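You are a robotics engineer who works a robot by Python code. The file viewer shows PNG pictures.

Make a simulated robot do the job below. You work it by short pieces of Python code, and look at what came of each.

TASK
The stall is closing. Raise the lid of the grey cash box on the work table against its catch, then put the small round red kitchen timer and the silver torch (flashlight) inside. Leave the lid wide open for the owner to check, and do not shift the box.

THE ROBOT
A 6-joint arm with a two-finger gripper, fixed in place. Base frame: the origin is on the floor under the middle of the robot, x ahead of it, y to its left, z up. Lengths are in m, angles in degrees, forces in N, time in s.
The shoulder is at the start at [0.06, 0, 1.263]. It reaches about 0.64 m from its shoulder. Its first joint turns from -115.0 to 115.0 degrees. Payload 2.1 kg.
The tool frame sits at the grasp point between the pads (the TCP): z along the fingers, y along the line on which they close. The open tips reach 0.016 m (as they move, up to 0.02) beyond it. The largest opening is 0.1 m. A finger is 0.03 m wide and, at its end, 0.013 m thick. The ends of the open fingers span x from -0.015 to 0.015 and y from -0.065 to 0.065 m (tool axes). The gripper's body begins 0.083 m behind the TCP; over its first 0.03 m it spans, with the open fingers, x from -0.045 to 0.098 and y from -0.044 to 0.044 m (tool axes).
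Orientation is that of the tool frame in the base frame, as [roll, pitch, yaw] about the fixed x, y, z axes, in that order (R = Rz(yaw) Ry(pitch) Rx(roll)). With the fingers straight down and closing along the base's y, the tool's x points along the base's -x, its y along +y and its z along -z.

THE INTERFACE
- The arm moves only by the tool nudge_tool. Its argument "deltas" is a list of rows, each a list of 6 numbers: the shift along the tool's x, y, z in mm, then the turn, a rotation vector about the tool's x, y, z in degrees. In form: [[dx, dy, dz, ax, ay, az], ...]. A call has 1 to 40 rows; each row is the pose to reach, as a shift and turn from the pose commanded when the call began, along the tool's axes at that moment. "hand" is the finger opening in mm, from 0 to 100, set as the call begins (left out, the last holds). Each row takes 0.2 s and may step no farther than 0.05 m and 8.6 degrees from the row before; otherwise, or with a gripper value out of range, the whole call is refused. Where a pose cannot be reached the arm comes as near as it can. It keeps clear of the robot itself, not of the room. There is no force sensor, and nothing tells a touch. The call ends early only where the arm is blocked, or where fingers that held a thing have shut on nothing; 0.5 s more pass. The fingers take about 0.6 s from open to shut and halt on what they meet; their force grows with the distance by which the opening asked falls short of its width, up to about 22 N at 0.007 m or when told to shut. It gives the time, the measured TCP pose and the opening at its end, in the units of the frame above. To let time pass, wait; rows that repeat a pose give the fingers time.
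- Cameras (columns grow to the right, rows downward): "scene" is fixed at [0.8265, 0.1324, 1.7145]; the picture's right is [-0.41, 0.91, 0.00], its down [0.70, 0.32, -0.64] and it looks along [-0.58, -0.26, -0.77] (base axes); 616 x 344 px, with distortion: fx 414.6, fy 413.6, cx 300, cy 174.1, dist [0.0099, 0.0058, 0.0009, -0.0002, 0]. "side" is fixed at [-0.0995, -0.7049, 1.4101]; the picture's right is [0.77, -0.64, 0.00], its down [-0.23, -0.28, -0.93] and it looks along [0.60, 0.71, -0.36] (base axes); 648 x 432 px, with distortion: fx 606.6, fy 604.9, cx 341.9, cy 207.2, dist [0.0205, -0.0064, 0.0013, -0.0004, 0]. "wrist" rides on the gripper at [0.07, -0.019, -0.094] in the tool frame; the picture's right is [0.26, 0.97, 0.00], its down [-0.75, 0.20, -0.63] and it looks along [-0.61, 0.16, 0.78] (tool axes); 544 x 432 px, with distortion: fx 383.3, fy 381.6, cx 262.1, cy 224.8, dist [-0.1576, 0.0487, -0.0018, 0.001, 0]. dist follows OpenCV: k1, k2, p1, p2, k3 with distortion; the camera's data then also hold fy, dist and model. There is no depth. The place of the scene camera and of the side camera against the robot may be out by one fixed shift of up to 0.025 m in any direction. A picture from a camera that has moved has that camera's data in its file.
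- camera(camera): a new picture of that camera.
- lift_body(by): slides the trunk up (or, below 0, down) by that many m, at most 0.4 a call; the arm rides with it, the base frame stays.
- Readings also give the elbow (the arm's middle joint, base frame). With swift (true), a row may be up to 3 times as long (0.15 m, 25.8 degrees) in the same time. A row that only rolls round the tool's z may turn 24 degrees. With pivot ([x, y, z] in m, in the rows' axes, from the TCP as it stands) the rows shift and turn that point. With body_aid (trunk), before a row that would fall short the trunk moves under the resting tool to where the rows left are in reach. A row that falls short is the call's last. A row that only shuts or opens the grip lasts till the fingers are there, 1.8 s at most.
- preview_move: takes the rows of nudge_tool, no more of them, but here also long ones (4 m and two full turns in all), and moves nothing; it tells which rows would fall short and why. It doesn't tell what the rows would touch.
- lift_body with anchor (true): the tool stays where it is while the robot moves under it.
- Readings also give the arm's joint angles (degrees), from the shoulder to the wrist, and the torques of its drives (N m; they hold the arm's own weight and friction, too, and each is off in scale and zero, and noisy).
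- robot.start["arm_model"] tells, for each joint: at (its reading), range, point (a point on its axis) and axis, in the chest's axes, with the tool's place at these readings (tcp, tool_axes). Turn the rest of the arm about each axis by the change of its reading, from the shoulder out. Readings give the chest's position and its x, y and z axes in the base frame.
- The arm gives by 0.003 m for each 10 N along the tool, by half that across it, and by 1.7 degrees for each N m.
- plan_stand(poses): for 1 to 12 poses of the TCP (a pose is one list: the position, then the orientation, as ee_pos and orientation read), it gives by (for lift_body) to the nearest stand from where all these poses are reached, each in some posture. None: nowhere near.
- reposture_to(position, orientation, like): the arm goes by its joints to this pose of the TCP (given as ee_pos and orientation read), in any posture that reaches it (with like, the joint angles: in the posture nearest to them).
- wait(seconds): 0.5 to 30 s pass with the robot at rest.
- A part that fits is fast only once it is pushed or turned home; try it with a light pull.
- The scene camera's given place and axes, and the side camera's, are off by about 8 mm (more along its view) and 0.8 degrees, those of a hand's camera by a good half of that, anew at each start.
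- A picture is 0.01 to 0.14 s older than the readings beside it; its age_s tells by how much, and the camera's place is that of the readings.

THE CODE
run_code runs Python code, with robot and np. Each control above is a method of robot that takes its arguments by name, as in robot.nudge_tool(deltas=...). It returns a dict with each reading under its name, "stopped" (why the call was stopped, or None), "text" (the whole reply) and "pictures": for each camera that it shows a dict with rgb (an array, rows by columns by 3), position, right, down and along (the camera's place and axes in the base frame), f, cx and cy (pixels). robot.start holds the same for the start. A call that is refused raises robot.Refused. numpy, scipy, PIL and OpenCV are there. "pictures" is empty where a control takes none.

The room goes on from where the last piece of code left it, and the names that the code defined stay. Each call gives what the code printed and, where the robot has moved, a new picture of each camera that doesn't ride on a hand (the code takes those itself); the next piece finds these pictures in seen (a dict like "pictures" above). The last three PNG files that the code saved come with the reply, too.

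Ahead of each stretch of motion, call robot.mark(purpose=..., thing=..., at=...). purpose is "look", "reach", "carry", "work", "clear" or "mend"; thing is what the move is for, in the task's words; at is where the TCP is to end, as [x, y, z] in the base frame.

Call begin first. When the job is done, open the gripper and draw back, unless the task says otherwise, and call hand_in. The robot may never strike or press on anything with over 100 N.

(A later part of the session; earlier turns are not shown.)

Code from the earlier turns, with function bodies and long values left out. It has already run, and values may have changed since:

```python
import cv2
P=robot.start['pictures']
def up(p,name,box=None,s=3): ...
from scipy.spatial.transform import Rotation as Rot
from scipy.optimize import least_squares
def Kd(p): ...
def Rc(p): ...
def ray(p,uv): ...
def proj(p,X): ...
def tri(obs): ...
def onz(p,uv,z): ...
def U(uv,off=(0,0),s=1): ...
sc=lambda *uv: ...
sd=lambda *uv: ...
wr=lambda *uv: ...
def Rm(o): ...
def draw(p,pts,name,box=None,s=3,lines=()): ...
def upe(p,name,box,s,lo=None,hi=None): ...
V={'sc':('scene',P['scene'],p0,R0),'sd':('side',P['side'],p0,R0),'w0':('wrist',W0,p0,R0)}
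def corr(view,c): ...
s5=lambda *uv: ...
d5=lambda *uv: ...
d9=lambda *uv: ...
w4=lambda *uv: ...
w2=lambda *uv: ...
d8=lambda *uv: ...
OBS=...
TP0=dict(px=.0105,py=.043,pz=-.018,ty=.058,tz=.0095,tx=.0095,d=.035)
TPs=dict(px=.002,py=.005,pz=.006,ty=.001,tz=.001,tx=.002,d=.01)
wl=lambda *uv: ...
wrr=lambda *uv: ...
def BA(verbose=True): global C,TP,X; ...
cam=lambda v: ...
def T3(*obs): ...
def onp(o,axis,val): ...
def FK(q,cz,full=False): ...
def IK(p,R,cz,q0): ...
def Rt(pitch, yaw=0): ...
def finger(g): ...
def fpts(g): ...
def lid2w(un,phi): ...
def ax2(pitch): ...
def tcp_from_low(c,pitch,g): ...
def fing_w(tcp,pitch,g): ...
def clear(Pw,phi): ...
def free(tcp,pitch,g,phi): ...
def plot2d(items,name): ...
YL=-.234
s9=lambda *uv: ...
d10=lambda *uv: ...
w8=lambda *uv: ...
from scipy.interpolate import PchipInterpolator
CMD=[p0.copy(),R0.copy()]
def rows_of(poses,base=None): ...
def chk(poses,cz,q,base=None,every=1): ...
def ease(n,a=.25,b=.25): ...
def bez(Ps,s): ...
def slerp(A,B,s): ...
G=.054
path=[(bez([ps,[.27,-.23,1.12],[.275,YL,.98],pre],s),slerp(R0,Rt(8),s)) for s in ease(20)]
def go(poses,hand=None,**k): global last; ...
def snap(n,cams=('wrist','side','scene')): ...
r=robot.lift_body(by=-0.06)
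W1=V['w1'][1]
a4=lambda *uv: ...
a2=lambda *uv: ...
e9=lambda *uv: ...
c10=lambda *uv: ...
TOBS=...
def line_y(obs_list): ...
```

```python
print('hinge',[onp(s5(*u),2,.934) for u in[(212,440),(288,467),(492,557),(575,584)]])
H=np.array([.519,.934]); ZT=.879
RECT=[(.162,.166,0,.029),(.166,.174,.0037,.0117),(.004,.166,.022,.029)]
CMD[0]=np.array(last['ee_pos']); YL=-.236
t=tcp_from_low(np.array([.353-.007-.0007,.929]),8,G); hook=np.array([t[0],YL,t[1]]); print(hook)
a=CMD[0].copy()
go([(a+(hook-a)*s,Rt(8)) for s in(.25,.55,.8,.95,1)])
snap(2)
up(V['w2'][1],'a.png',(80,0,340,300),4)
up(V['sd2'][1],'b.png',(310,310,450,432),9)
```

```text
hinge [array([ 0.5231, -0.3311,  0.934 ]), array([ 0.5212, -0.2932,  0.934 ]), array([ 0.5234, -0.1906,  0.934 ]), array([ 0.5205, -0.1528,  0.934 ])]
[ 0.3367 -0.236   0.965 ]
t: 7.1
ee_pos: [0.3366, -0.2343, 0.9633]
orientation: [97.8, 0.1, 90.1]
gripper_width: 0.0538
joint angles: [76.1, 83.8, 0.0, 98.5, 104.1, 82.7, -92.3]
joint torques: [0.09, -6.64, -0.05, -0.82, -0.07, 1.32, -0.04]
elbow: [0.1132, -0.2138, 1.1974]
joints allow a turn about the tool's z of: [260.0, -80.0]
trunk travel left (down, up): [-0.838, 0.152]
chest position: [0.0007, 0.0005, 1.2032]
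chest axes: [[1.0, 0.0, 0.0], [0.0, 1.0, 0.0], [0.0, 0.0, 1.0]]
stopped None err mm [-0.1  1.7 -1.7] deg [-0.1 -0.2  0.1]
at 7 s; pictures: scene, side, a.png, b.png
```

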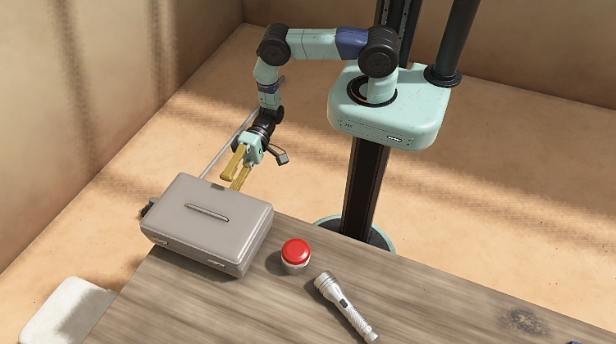

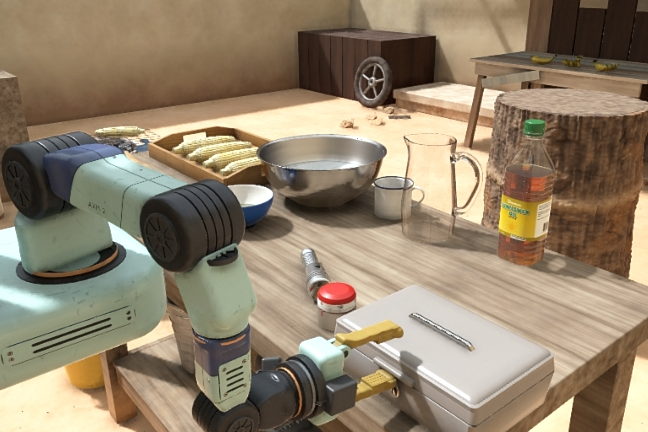

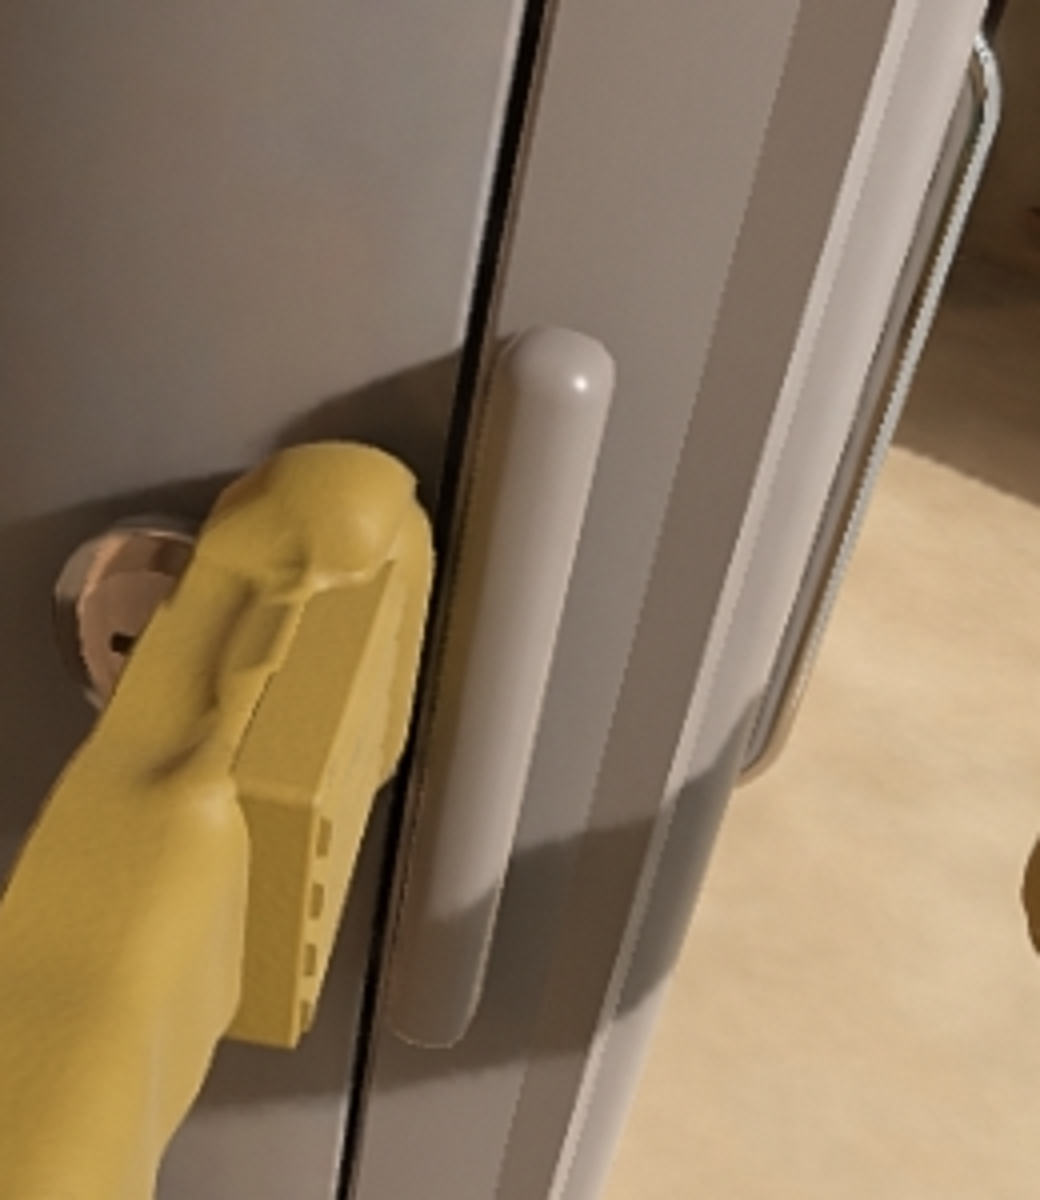

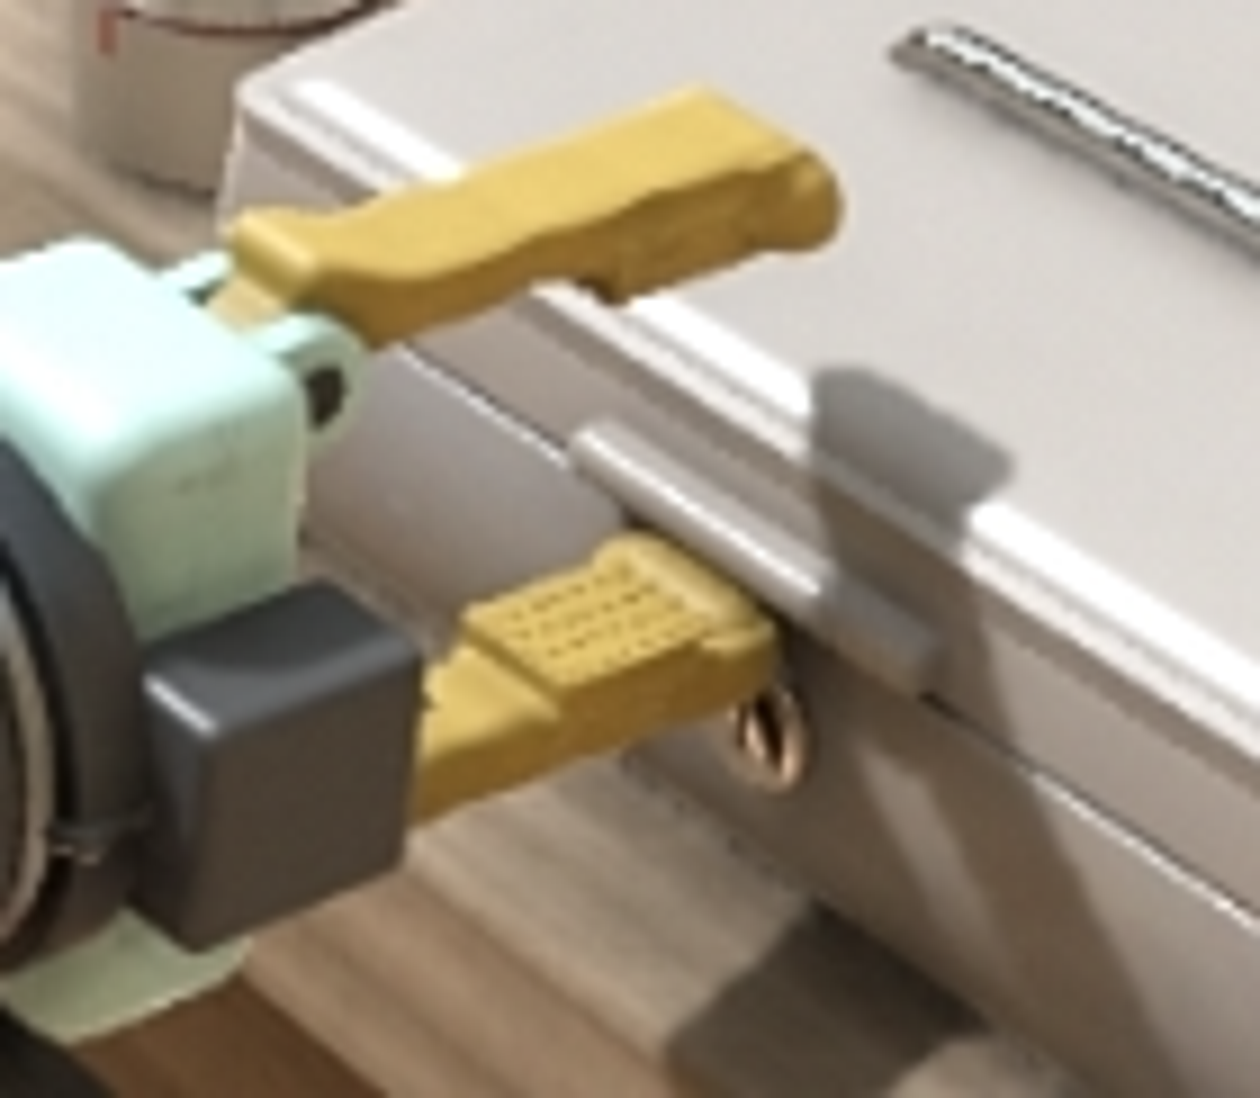

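```python
def shift(pa,pb,box):
    g=lambda p:cv2.cvtColor(p['rgb'],cv2.COLOR_RGB2GRAY).astype(np.float32)[box[1]:box[3],box[0]:box[2]]
    M=np.eye(2,3,dtype=np.float32)
    try: cc,M=cv2.findTransformECC(g(pa),g(pb),M,cv2.MOTION_TRANSLATION,(3,100,1e-6),None,3)
    except Exception as e: return None
    return M[:,2].round(2),round(cc,3)
print('handle shift px',shift(P['side'],V['sd2'][1],(408,305,480,358)),'corner',shift(P['scene'],V['sc2'][1],(200,252,255,282)))
b4=lambda *uv:('w2',U(uv,(80,0),4))
print(T3(b4(563,377),d9(455,543),w4(610,246)),T3(b4(438,1012),d9(778,758),w4(410,201)))
print(T3(b4(563,377),a4(640,118)),T3(b4(438,1012),a4(518,686)))
print(V['w2'][1]['position']-V['w1'][1]['position'],FK(last['joint angles'],1.203)[0])
H=np.array([.520,.934]); RECT=[(.163,.167,0,.029),(.167,.175,.0037,.0117),(.004,.167,.022,.029)]
KEY=np.array([[0,.1744,-.0035,8],[5,.1743,-.0035,13],[13,.1740,-.0040,30],[22,.1715,-.0062,47],[31,.163,-.010,58],[41,.154,-.012,64],[53,.150,-.009,65],[65,.149,-.0055,63],[78,.146,-.002,58],[88,.143,.001,50]])
KF=PchipInterpolator(KEY[:,0],KEY[:,1:])
def arcpose(phi,g=None):
    g=g or G; u,n,pit=KF(phi); t=tcp_from_low(lid2w([u,n],phi),pit,g); return (np.array([t[0],YL,t[1]]),Rt(pit)),(t,pit,g,phi)
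for ph in(0,3,8,13,18,22,27,31,36,41,47,53,60,70,78,84,88):
    ps_,it=arcpose(ph); print(ph,ps_[0],[tuple(map(float,a)) for a in free(*it)])
```

```text
handle shift px (array([ 0.02, -0.12], dtype=float32), 0.951) corner (array([-0.01,  0.01], dtype=float32), 1.0)
(array([ 0.3489, -0.2119,  0.9412]), [0.3, 0.6, 0.8]) (array([ 0.3486, -0.2755,  0.9412]), [0.8, 0.1, 0.9])
(array([ 0.3405, -0.2084,  0.9424]), [0.2, 0.2]) (array([ 0.3444, -0.2725,  0.9422]), [0.5, 0.5])
[ 0.0287 -0.0011 -0.0003] [ 0.3368 -0.2354  0.9641]
0 [ 0.337  -0.236   0.9665] [(-15.0, -12.6), (-0.0, 15.4)]
3 [ 0.3388 -0.236   0.976 ] [(-12.0, -9.6), (3.0, 18.4)]
8 [ 0.3451 -0.236   0.9917] [(-7.0, -4.7), (8.0, 18.0)]
13 [ 0.3551 -0.236   1.0059] [(-2.0, 0.1), (13.0, 22.4)]
18 [ 0.3658 -0.236   1.0178] [(3.0, 4.5), (17.9, 26.7)]
22 [ 0.3747 -0.236   1.0259] [(7.0, 7.8), (21.7, 29.9)]
27 [ 0.3871 -0.236   1.0337] [(26.8, 34.0)]
31 [ 0.3972 -0.236   1.0391] [(30.9, 37.6)]
36 [ 0.4096 -0.236   1.0459] [(36.1, 42.4)]
41 [ 0.421  -0.236   1.0532] [(41.2, 47.8)]
47 [ 0.4342 -0.236   1.0643] [(47.3, 55.0)]
53 [ 0.4481 -0.236   1.0752] [(53.4, 62.2)]
60 [ 0.4644 -0.236   1.0871] [(60.3, 69.6)]
70 [ 0.4893 -0.236   1.1   ] [(70.1, 79.7)]
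78 [ 0.5098 -0.236   1.1061] [(77.6, 93.2)]
84 [ 0.5245 -0.236   1.1088] [(82.7, 103.9)]
88 [ 0.5338 -0.236   1.1095] [(85.6, 107.9)]
at 7 s; pictures: none, as the robot has not moved
```

```python
robot.mark(purpose='work',thing='lid of the grey cash box',at=[0.535,YL,1.11])
go([arcpose(a)[0] for a in(0.3,1.2,2.5,4,6,8,10,12,13)])
snap(3)
up(V['w3'][1],'a.png',None,2)
up(V['sd3'][1],'b.png',(300,250,580,432),5)
print('corner',shift(P['scene'],V['sc3'][1],(215,268,250,284)))
```

```text
t: 9.3
ee_pos: [0.3529, -0.2336, 1.0042]
orientation: [120.0, 0.1, 89.8]
gripper_width: 0.0544
joint angles: [66.3, 53.3, 0.0, 117.5, 108.7, 56.7, -80.1]
joint torques: [-0.02, -7.95, -0.08, -2.2, 0.19, 1.75, -0.03]
elbow: [0.1395, -0.1767, 1.3105]
joints allow a turn about the tool's z of: [250.0, -90.0]
trunk travel left (down, up): [-0.838, 0.152]
chest position: [0.0006, 0.0007, 1.2032]
chest axes: [[1.0, 0.0001, 0.0001], [-0.0001, 1.0, -0.0002], [-0.0001, 0.0002, 1.0]]
stopped None err mm [-2.2  2.4 -1.7] deg [-0.1  0.  -0.2]
corner (array([-0.05,  0.05], dtype=float32), 0.982)
at 9 s; pictures: scene, side, a.png, b.png
```

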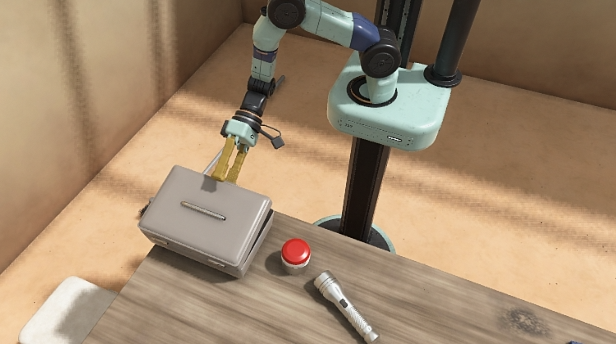

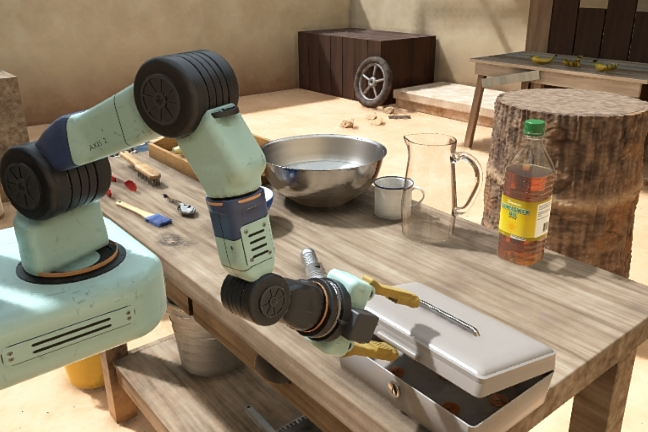

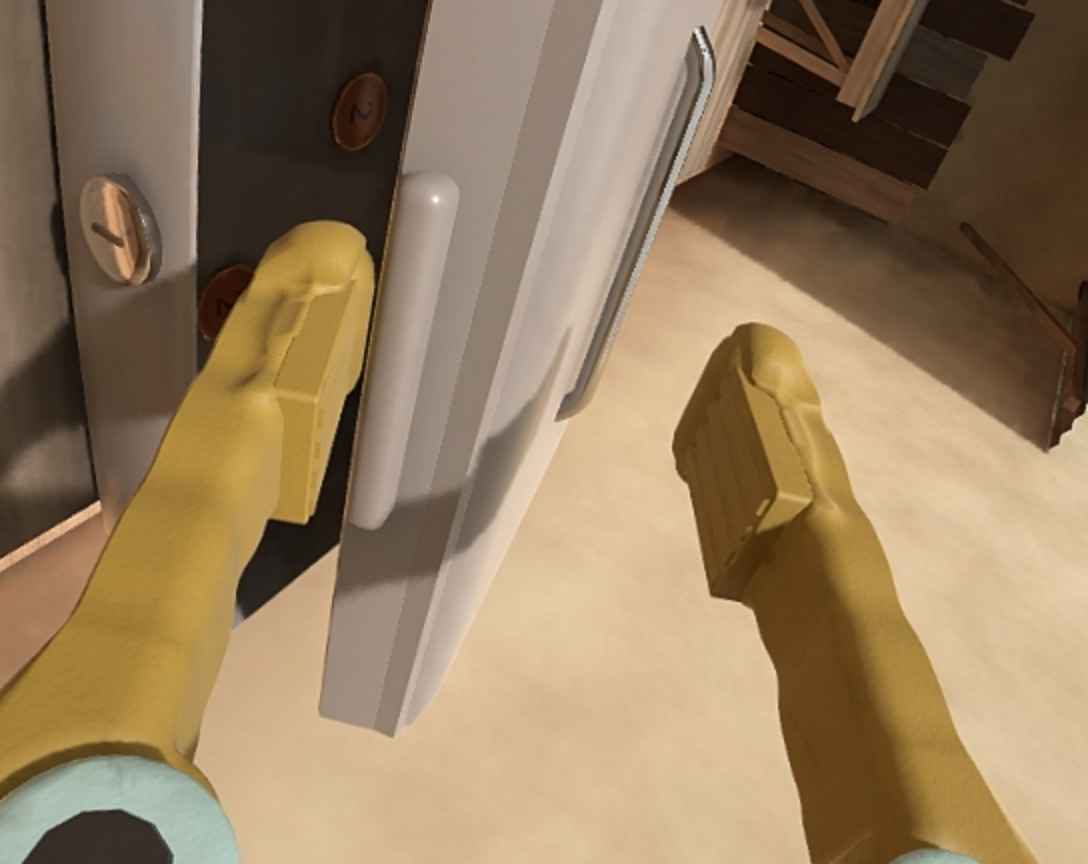

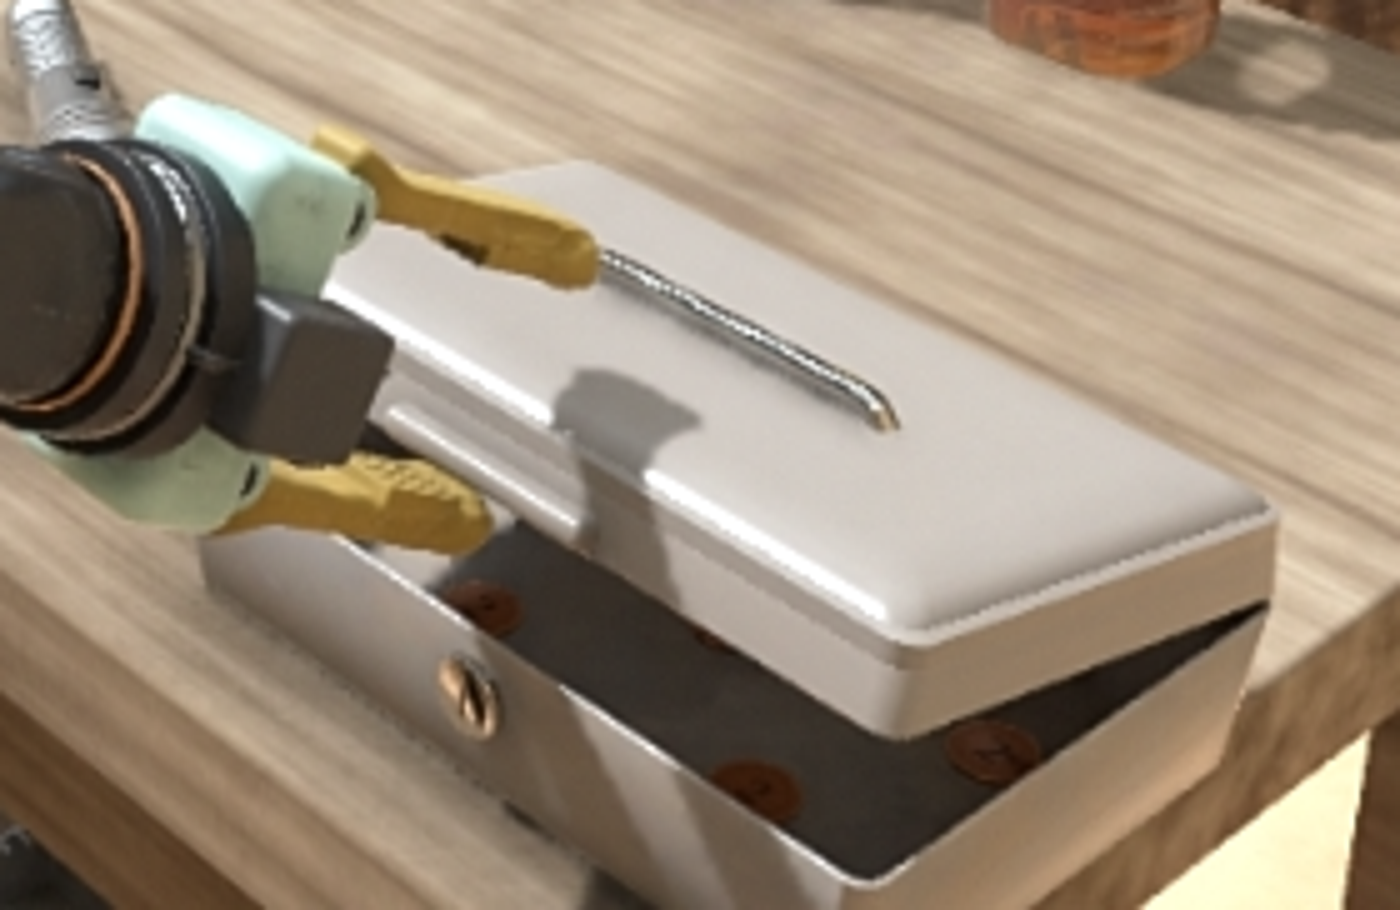

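```python
def lidrot(Xw,phi):
    Xw=np.array(Xw,float); un=np.stack([H[0]-Xw[...,0],Xw[...,2]-H[1]],-1); a=lid2w(un,phi); return np.stack([a[...,0],Xw[...,1],a[...,1]],-1)
def lidfit(obs):
    out=[]
    for n,(v,uv) in obs:
        s=min((least_squares(lambda x:proj(cam(v),lidrot(X[n],x[0]))[0]-uv,[x0]) for x0 in(15,60,100)),key=lambda s:s.cost); out.append((n,v,round(float(s.x[0]),1),s.fun.round(1)))
    return out
print(lidfit([('FR',('sd3',U((910,648),(300,250),5))),('hR',('sd3',U((888,426),(300,250),5))),('lipL',('w3',U((432,197),(0,0),2))),('lipR',('w3',U((370,512),(0,0),2)))]))
tp,tR=V['w3'][2:4]
cc=tp+tR@np.array([0,-.0346,.013]); print('capsule',cc,'lip',lidrot(X['lipL'],12.5),FK(last['joint angles'],1.203)[0])
print(onp(('w3',U((432,197),(0,0),2)),1,-.2115),onp(('w3',U((370,512),(0,0),2)),1,-.2755))
print(onp(('sd3',U((468,528),(300,250),5)),1,-.235-.0108))
```

```text
[('FR', 'sd3', 12.2, array([0.1, 0. ])), ('hR', 'sd3', 13.0, array([1.1, 0.5])), ('lipL', 'w3', 12.9, array([-0.4,  1.3])), ('lipR', 'w3', 12.8, array([ 0.7, -1.8]))]
capsule [ 0.3469 -0.2336  0.9677] lip [ 0.3546 -0.2115  0.9785] [ 0.3538 -0.2349  1.0055]
[ 0.3558 -0.2115  0.9792] [ 0.3536 -0.2755  0.9802]
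[ 0.3465 -0.2458  0.9675]
at 9 s; pictures: none, as the robot has not moved
```

```python
CMD[0]=CMD[0]+np.array([-.0012,.001,-.0005])
path=[arcpose(a)[0] for a in(14.5,16.5,19,21.5,24,27,30,33.5,37.5,42,46.5,51,55.5,59,61)]
chk(path,1.203,last['joint angles'])
pv=robot.preview_move(deltas=rows_of(path))['text']; print(pv)
if 'every row' in pv:
    go(path)
    snap(4)
    up(V['w4'][1],'a.png',None,2)
    up(V['sd4'][1],'b.png',(300,170,620,432),4)
    print('corner',shift(P['scene'],V['sc4'][1],(215,268,250,284)),'lock',shift(P['side'],V['sd4'][1],(385,380,402,400)))
```

```text
0 [ 0.358 -0.236  1.01 ] step 6 3.0 [ 64.  50. 117. 107.  52. -75.] 0.0
1 [ 0.362 -0.236  1.014] step 6 4.1 [ 62.  47. 116. 105.  47. -69.] 0.0
2 [ 0.368 -0.236  1.02 ] step 8 4.9 [ 59.  43. 114.  99.  40. -60.] 0.0
3 [ 0.374 -0.236  1.025] step 7 4.3 [ 56.  41. 112.  91.  35. -48.] 0.0
4 [ 0.379 -0.236  1.029] step 7 3.7 [ 53.  39. 108.  81.  31. -35.] 0.0
5 [ 0.387 -0.236  1.034] step 9 4.0 [ 50.  39. 104.  67.  29. -19.] 0.0
6 [ 0.395 -0.236  1.038] step 9 3.3 [48. 39. 99. 54. 30. -3.] 0.0
7 [ 0.403 -0.236  1.043] step 10 2.9 [45. 40. 93. 43. 32. 11.] 0.0
8 [ 0.413 -0.236  1.048] step 11 2.7 [43. 42. 87. 33. 35. 23.] 0.0
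9 [ 0.423 -0.236  1.055] step 12 1.4 [41. 43. 81. 27. 39. 30.] 0.0
10 [ 0.433 -0.236  1.063] step 13 0.5 [40. 45. 75. 24. 43. 34.] 0.0
11 [ 0.443 -0.236  1.072] step 13 0.3 [39. 46. 69. 22. 46. 38.] 0.0
12 [ 0.454 -0.236  1.08 ] step 13 0.1 [38. 48. 64. 20. 50. 41.] 0.0
13 [ 0.462 -0.236  1.085] step 10 0.5 [38. 50. 59. 20. 52. 43.] 0.0
14 [ 0.467 -0.236  1.089] step 6 0.4 [37. 51. 57. 20. 53. 44.] 0.0
every row is in reach
t: 12.7
ee_pos: [0.4653, -0.2346, 1.0861]
orientation: [154.0, -0.1, 90.0]
gripper_width: 0.0539
joint angles: [37.2, 50.8, 0.0, 56.8, 19.4, 52.9, 43.7]
joint torques: [0.6, -9.16, -0.01, -3.51, 0.29, -0.58, -0.08]
elbow: [0.2097, -0.1148, 1.3163]
joints allow a turn about the tool's z of: [130.0, -210.0]
trunk travel left (down, up): [-0.838, 0.152]
chest position: [0.0005, 0.0006, 1.2032]
chest axes: [[1.0, 0.0001, 0.0002], [-0.0001, 1.0, -0.0001], [-0.0002, 0.0001, 1.0]]
stopped None err mm [-1.5  1.4 -2.6] deg [0.1  0.07 0.  ]
corner (array([-0.17,  1.06], dtype=float32), 0.891) lock (array([0.73, 0.97], dtype=float32), 0.531)
at 13 s; pictures: scene, side, a.png, b.png
```

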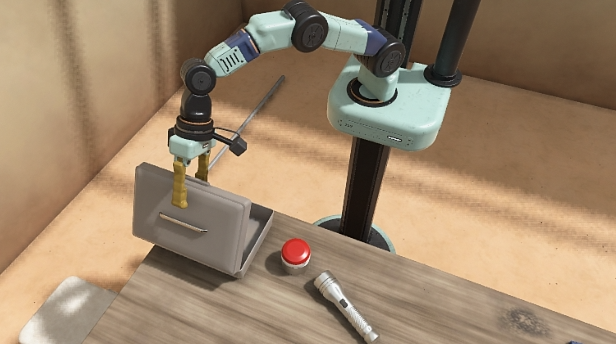

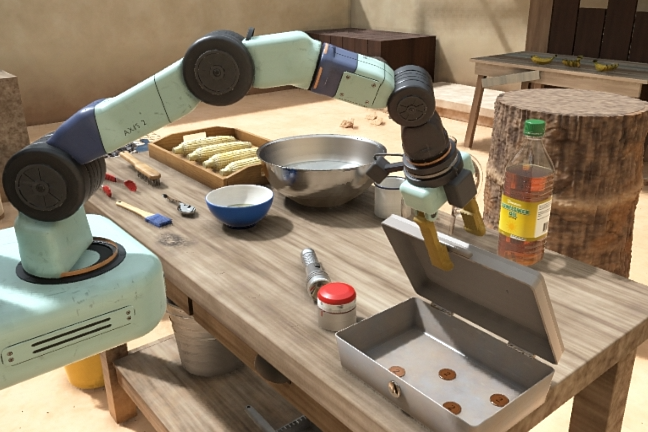

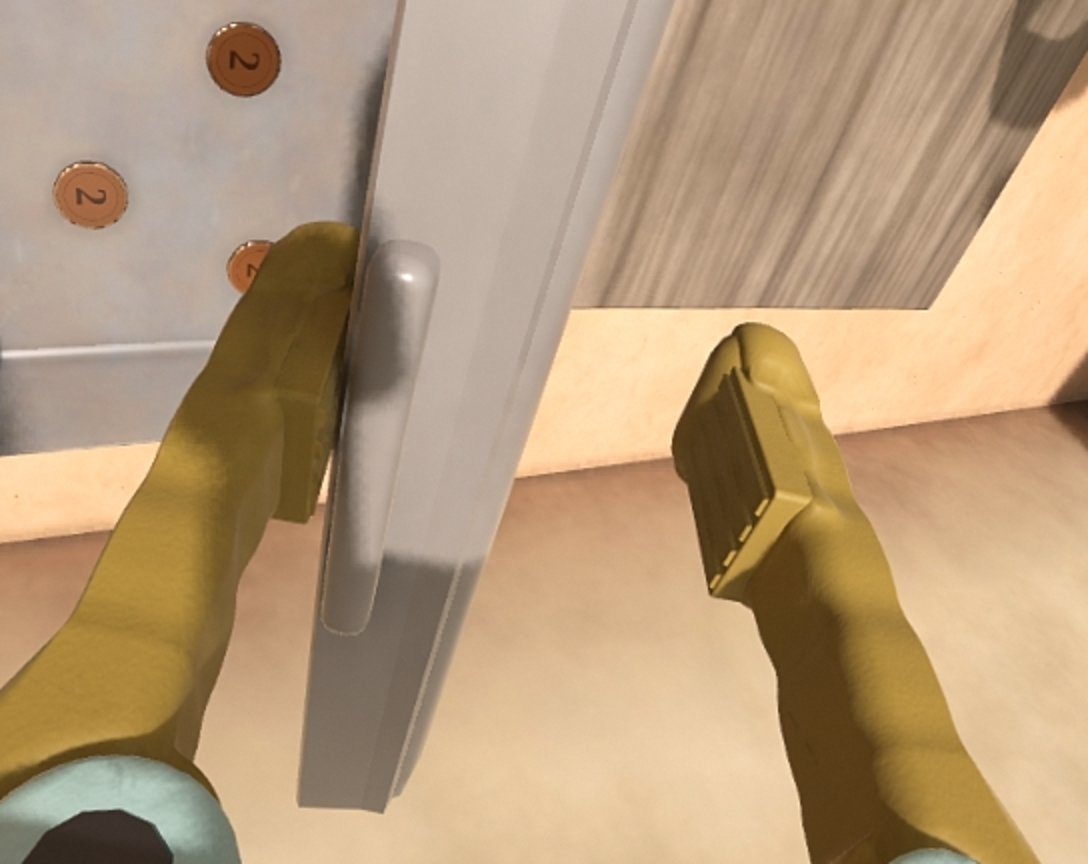

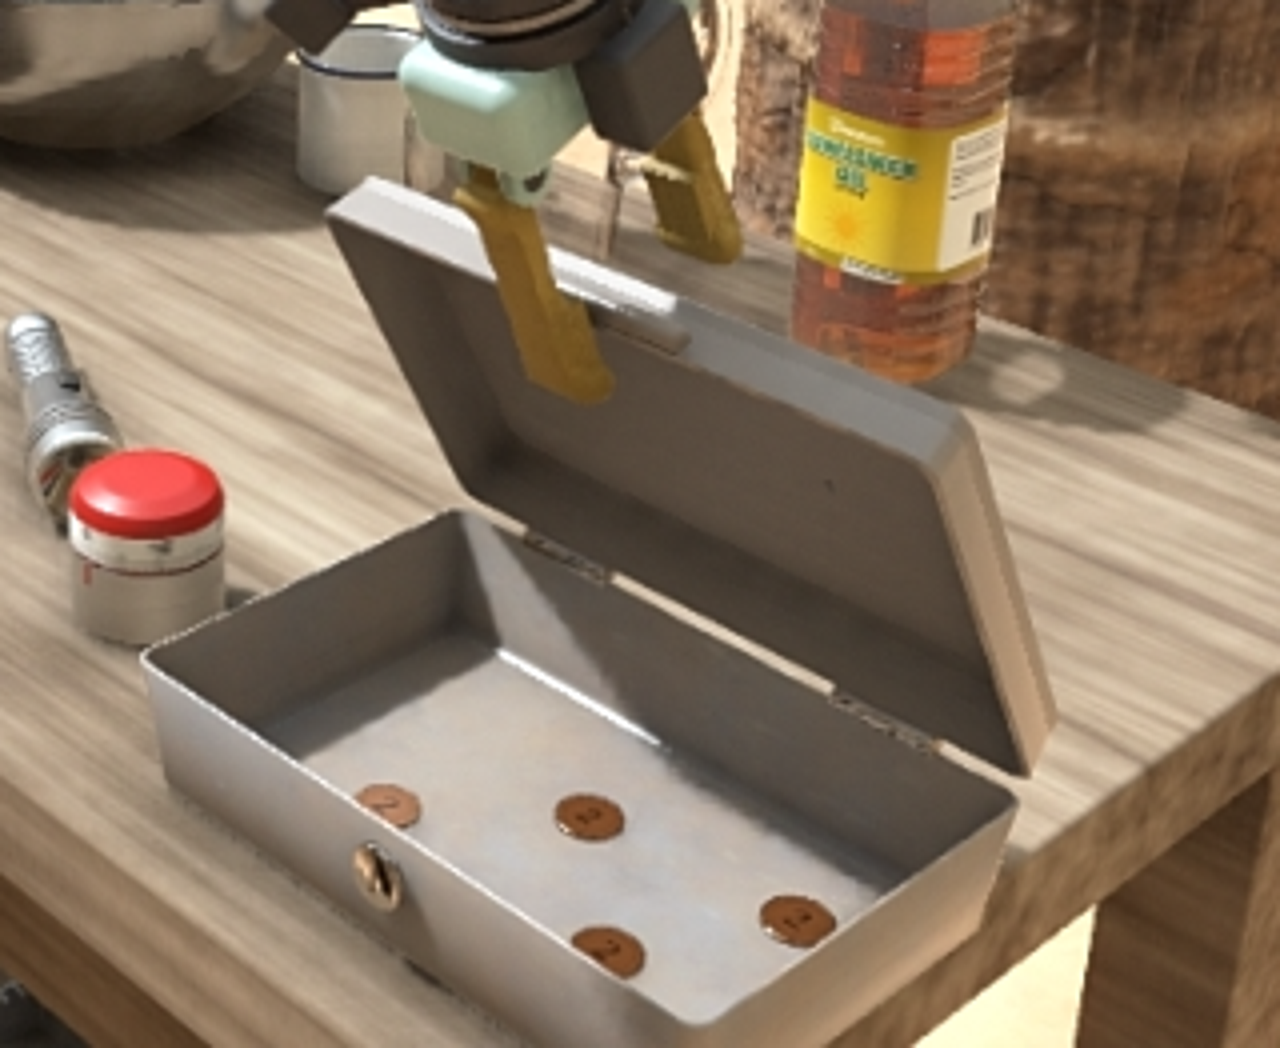

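```python
f4=lambda *uv:('sd4',U(uv,(300,170),4)); g2=lambda *uv:('w4',U(uv,(0,0),2))
print(lidfit([('FR',f4(966,420)),('FL',f4(372,177)),('seamFL',f4(326,216)),('seamFR',f4(925,468)),('lipL',g2(408,270)),('lipR',g2(349,615))]))
print('rim',[onp(f4(*u),2,.9335) for u in[(141,655),(456,509),(1019,797),(694,1028)]])
print('coins',T3(f4(589,817),g2(243,59)),T3(f4(607,951),g2(91,195)),T3(f4(797,921),g2(254,267)),onp(f4(386,806),2,.884))
print('hinge',[onp(f4(*u),2,.936) for u in[(527,537),(610,577),(835,692),(938,747)]])
up(V['sc4'][1],'a.png',(110,130,330,300),6)
G2=.042
K2=np.array([[61,.1493,-.0068,64],[66,.1475,-.0048,62.5],[72,.145,-.0025,60],[78,.142,0,56],[84,.139,.002,51],[90,.136,.004,45],[96,.133,.005,39],[102,.131,.006,33],[108,.129,.007,28]])
q=last['joint angles'];items=[]
for phi,u,n,pit in K2:
    t=tcp_from_low(lid2w([u,n],phi),pit,G2); items.append((t,pit,G2,phi)); q,e=IK(np.array([t[0],YL,t[1]]),Rt(pit),1.203,q)
    print(phi,t,[tuple(map(float,a)) for a in free(t,pit,G2,phi)],q.round(0),round(e,1))
plot2d(items[::3],'b.png')
```

```text
[('FR', 'sd4', 60.8, array([-0., -0.])), ('FL', 'sd4', 61.4, array([0.1, 0.1])), ('seamFL', 'sd4', 61.6, array([-0.5, -0.5])), ('seamFR', 'sd4', 61.7, array([1.3, 1. ])), ('lipL', 'w4', 60.8, array([ 0.5, -2.1])), ('lipR', 'w4', 60.9, array([ 0.9, -5.1]))]
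rim [array([ 0.3556, -0.1206,  0.9335]), array([ 0.5159, -0.1206,  0.9335]), array([ 0.5187, -0.3659,  0.9335]), array([ 0.3543, -0.3664,  0.9335])]
coins (array([ 0.4569, -0.2434,  0.8859]), [0.2, 0.2]) (array([ 0.4072, -0.2936,  0.8863]), [0.1, 0.1]) (array([ 0.4659, -0.3235,  0.8859]), [0.4, 0.4]) [ 0.4089 -0.1914  0.884 ]
hinge [array([ 0.5177, -0.1561,  0.936 ]), array([ 0.5193, -0.1958,  0.936 ]), array([ 0.52  , -0.2946,  0.936 ]), array([ 0.5192, -0.3355,  0.936 ])]
61.0 [0.4614 1.0859] [(60.9, 66.4)] [38. 49.  0. 61. 20. 51. 42.] 0.0
66.0 [0.4747 1.0919] [(66.0, 71.7)] [37. 51.  0. 55. 20. 53. 43.] 0.0
72.0 [0.4908 1.0971] [(71.7, 77.7)] [36. 54.  0. 50. 22. 53. 44.] 0.0
78.0 [0.5066 1.1   ] [(76.9, 83.8), (97.7, 97.9)] [36. 55.  0. 49. 25. 50. 42.] 0.0
84.0 [0.5211 1.1009] [(81.2, 93.9), (101.3, 103.9)] [36. 56.  0. 51. 32. 45. 37.] 0.0
90.0 [0.5346 1.0997] [(85.4, 99.5), (103.4, 109.9)] [36. 56.  0. 56. 43. 38. 26.] 0.0
96.0 [0.5463 1.0964] [(91.7, 115.9)] [37. 57.  0. 60. 58. 33. 11.] 0.0
102.0 [0.5573 1.0921] [(98.1, 121.9)] [37. 59.  0. 62. 76. 31. -6.] 0.0
108.0 [0.568 1.086] [(104.5, 127.9)] [ 37.  63.   0.  61.  90.  32. -20.] 0.0
at 13 s; pictures: a.png, b.png
```

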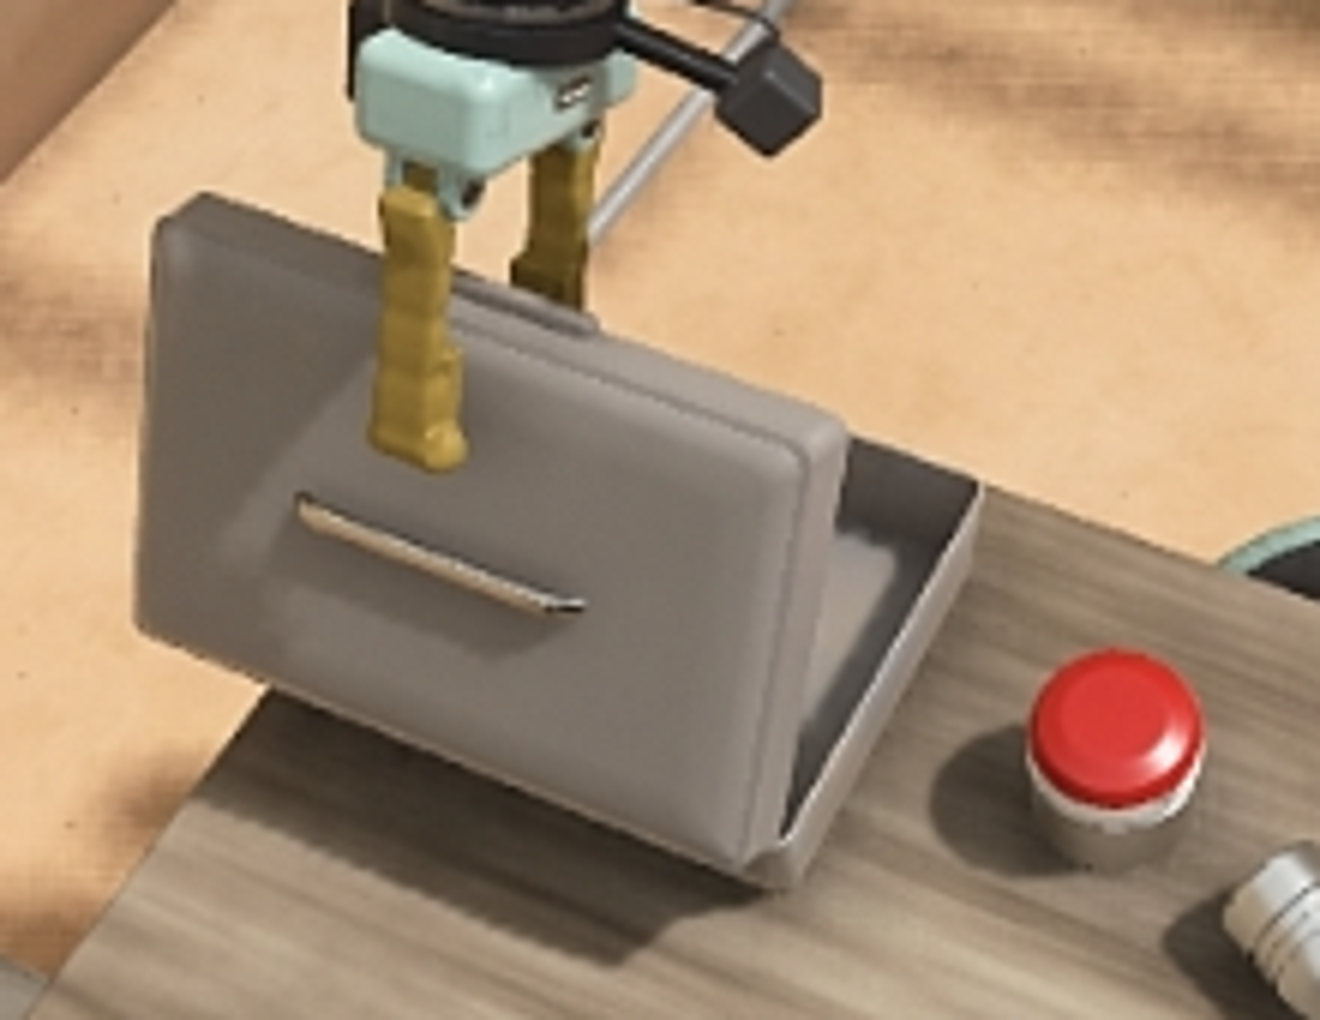

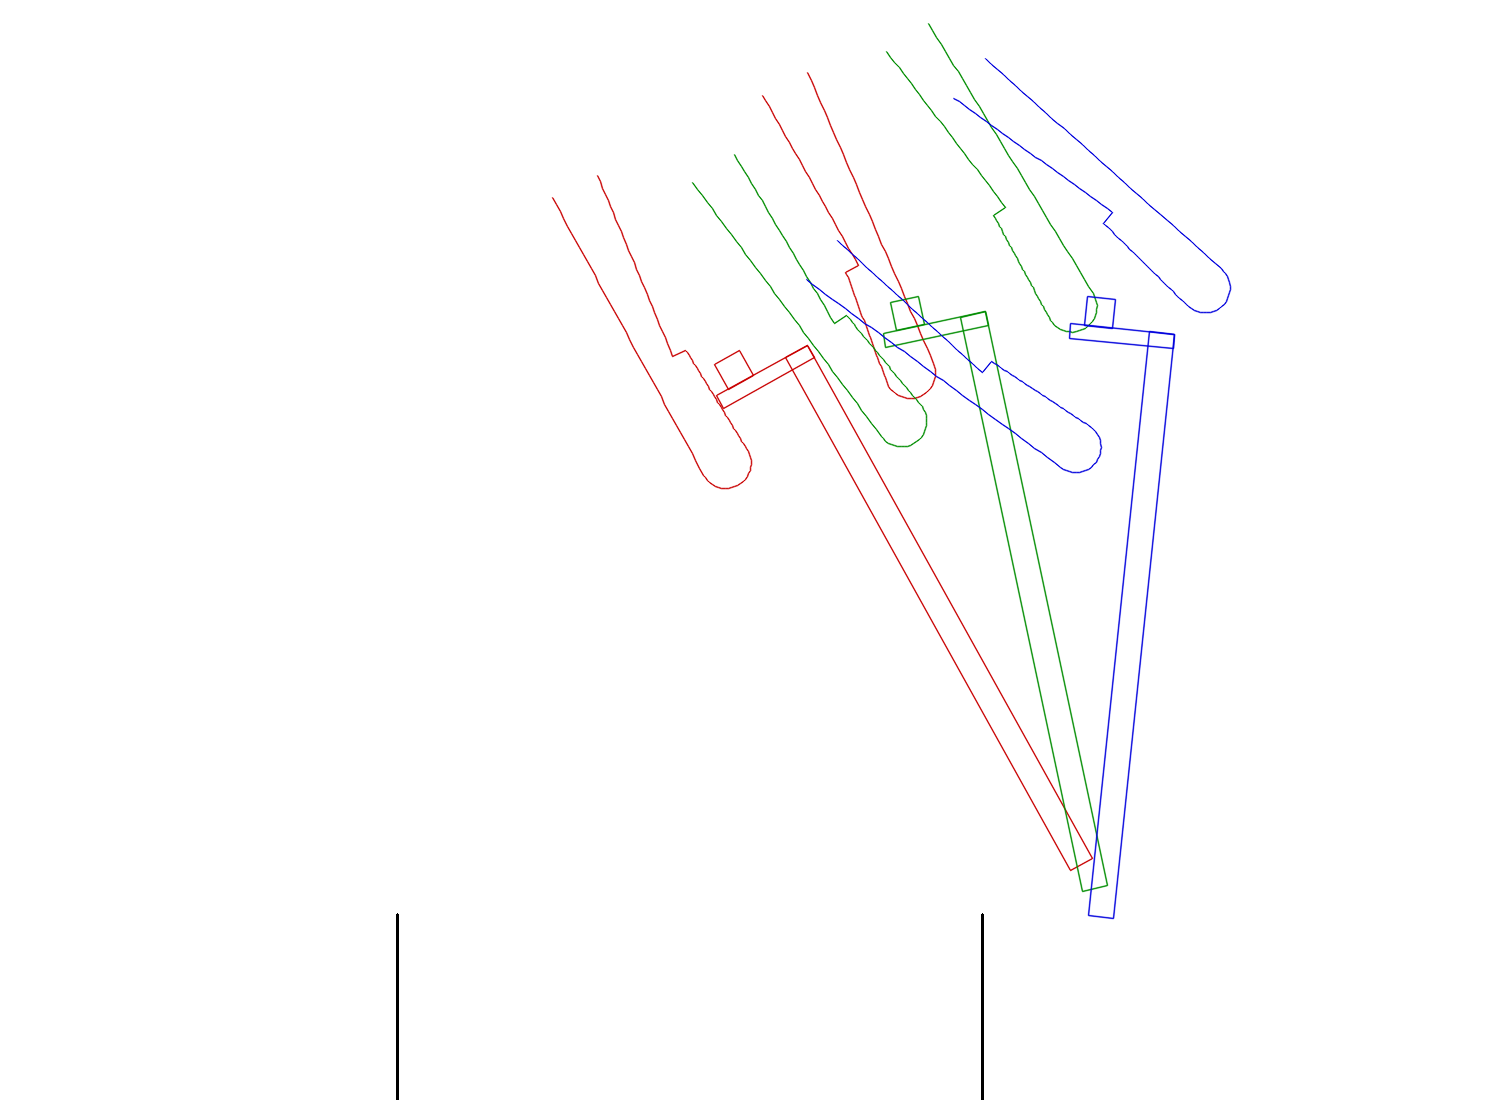

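```python
G2=.036
def tcp_from_up(c,pitch,g):
    y,z=ax2(pitch); cc,_,_=finger(g); return c-cc[0]*y-cc[1]*z
K3=np.array([[70,.154,.047,61],[77,.160,.046,57],[84,.165,.043,51],[92,.168,.041,44],[100,.169,.040,36],[108,.169,.040,29],[116,.169,.040,24]])
kk=[np.r_[63,CMD[0][0],CMD[0][2],63.9]]+[np.r_[ph,tcp_from_up(lid2w([u,n],ph),pit,G2),pit] for ph,u,n,pit in K3]
kk=np.array(kk); KF3=PchipInterpolator(kk[:,0],kk[:,1:])
def arc3(ph): x,z,pit=KF3(ph); return (np.array([x,YL,z]),Rt(pit)),(np.array([x,z]),pit,G2,ph)
for ph in(63,66,70,77,84,88,92,96,100,108,116): print(ph,arc3(ph)[0][0],[tuple(map(float,a)) for a in free(*arc3(ph)[1])])
path=[arc3(a)[0] for a in(64,66,69,72.5,76,79.5,83,86,89,91,92)]
chk(path,1.203,last['joint angles'])
pv=robot.preview_move(deltas=rows_of(path))['text']; print(pv)
okk=all(any(lo<a+2 and hi>a-2 and hi-lo>2.5 for lo,hi in free(*arc3(a)[1])) for a in(63,66,70,77,84,88,92)); print(okk)
if 'every row' in pv and okk:
    go(path,hand=36)
    snap(5)
    up(V['w5'][1],'a.png',None,2)
    up(V['sd5'][1],'b.png',(320,140,640,432),4)
```

```text
63 [ 0.4668 -0.236   1.0887] [(63.9, 67.6), (82.9, 82.9)]
66 [ 0.4735 -0.236   1.0913] [(66.3, 70.3), (85.5, 85.9)]
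70 [ 0.4827 -0.236   1.0941] [(69.7, 73.7), (89.3, 89.9)]
77 [ 0.5002 -0.236   1.0975] [(75.3, 80.0), (95.5, 96.9)]
84 [ 0.5173 -0.236   1.0969] [(79.7, 86.0), (100.7, 103.9)]
88 [ 0.5282 -0.236   1.0949] [(82.9, 89.8), (103.5, 107.9)]
92 [ 0.5395 -0.236   1.0914] [(88.5, 93.6), (106.9, 111.9)]
96 [ 0.5512 -0.236   1.0867] [(94.6, 97.3), (110.6, 115.9)]
100 [ 0.563  -0.236   1.0807] [(114.5, 119.9)]
108 [ 0.5862 -0.236   1.0665] [(122.5, 127.9)]
116 [ 0.6075 -0.236   1.0505] [(130.5, 135.9)]
0 [ 0.469 -0.236  1.09 ] step 2 0.4 [37. 51. 57. 20. 53. 44.] 0.0
1 [ 0.473 -0.236  1.091] step 5 0.8 [37. 51. 55. 20. 53. 44.] 0.0
2 [ 0.48  -0.236  1.093] step 7 1.3 [37. 52. 54. 21. 52. 43.] 0.0
3 [ 0.489 -0.236  1.096] step 9 1.7 [37. 53. 52. 22. 52. 43.] 0.0
4 [ 0.498 -0.236  1.097] step 9 2.1 [36. 54. 51. 24. 50. 42.] 0.0
5 [ 0.506 -0.236  1.097] step 9 2.6 [36. 54. 52. 27. 48. 40.] 0.0
6 [ 0.515 -0.236  1.097] step 9 3.2 [36. 54. 54. 32. 44. 36.] 0.0
7 [ 0.523 -0.236  1.096] step 8 2.6 [36. 55. 55. 36. 41. 32.] 0.0
8 [ 0.531 -0.236  1.094] step 9 2.6 [36. 56. 55. 40. 39. 28.] 0.0
9 [ 0.537 -0.236  1.092] step 6 1.8 [36. 57. 55. 44. 37. 25.] 0.0
10 [ 0.54  -0.236  1.091] step 3 0.9 [36. 58. 55. 46. 36. 23.] 0.0
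every row is in reach
True
t: 15.4
ee_pos: [0.539, -0.236, 1.0888]
orientation: [133.9, -0.1, 89.9]
gripper_width: 0.0357
joint angles: [36.3, 57.7, 0.0, 55.5, 46.4, 36.3, 22.8]
joint torques: [0.42, -10.04, -0.11, -3.65, 0.31, -0.31, 0.01]
elbow: [0.2251, -0.1196, 1.293]
joints allow a turn about the tool's z of: [150.0, -190.0]
trunk travel left (down, up): [-0.838, 0.152]
chest position: [0.0011, 0.0006, 1.2032]
chest axes: [[1.0, 0.0001, -0.0003], [-0.0001, 1.0, -0.0001], [0.0003, 0.0001, 1.0]]
stopped None err mm [-0.5  0.  -2.6] deg [ 0.1 -0.1 -0.1]
at 15 s; pictures: scene, side, a.png, b.png
```

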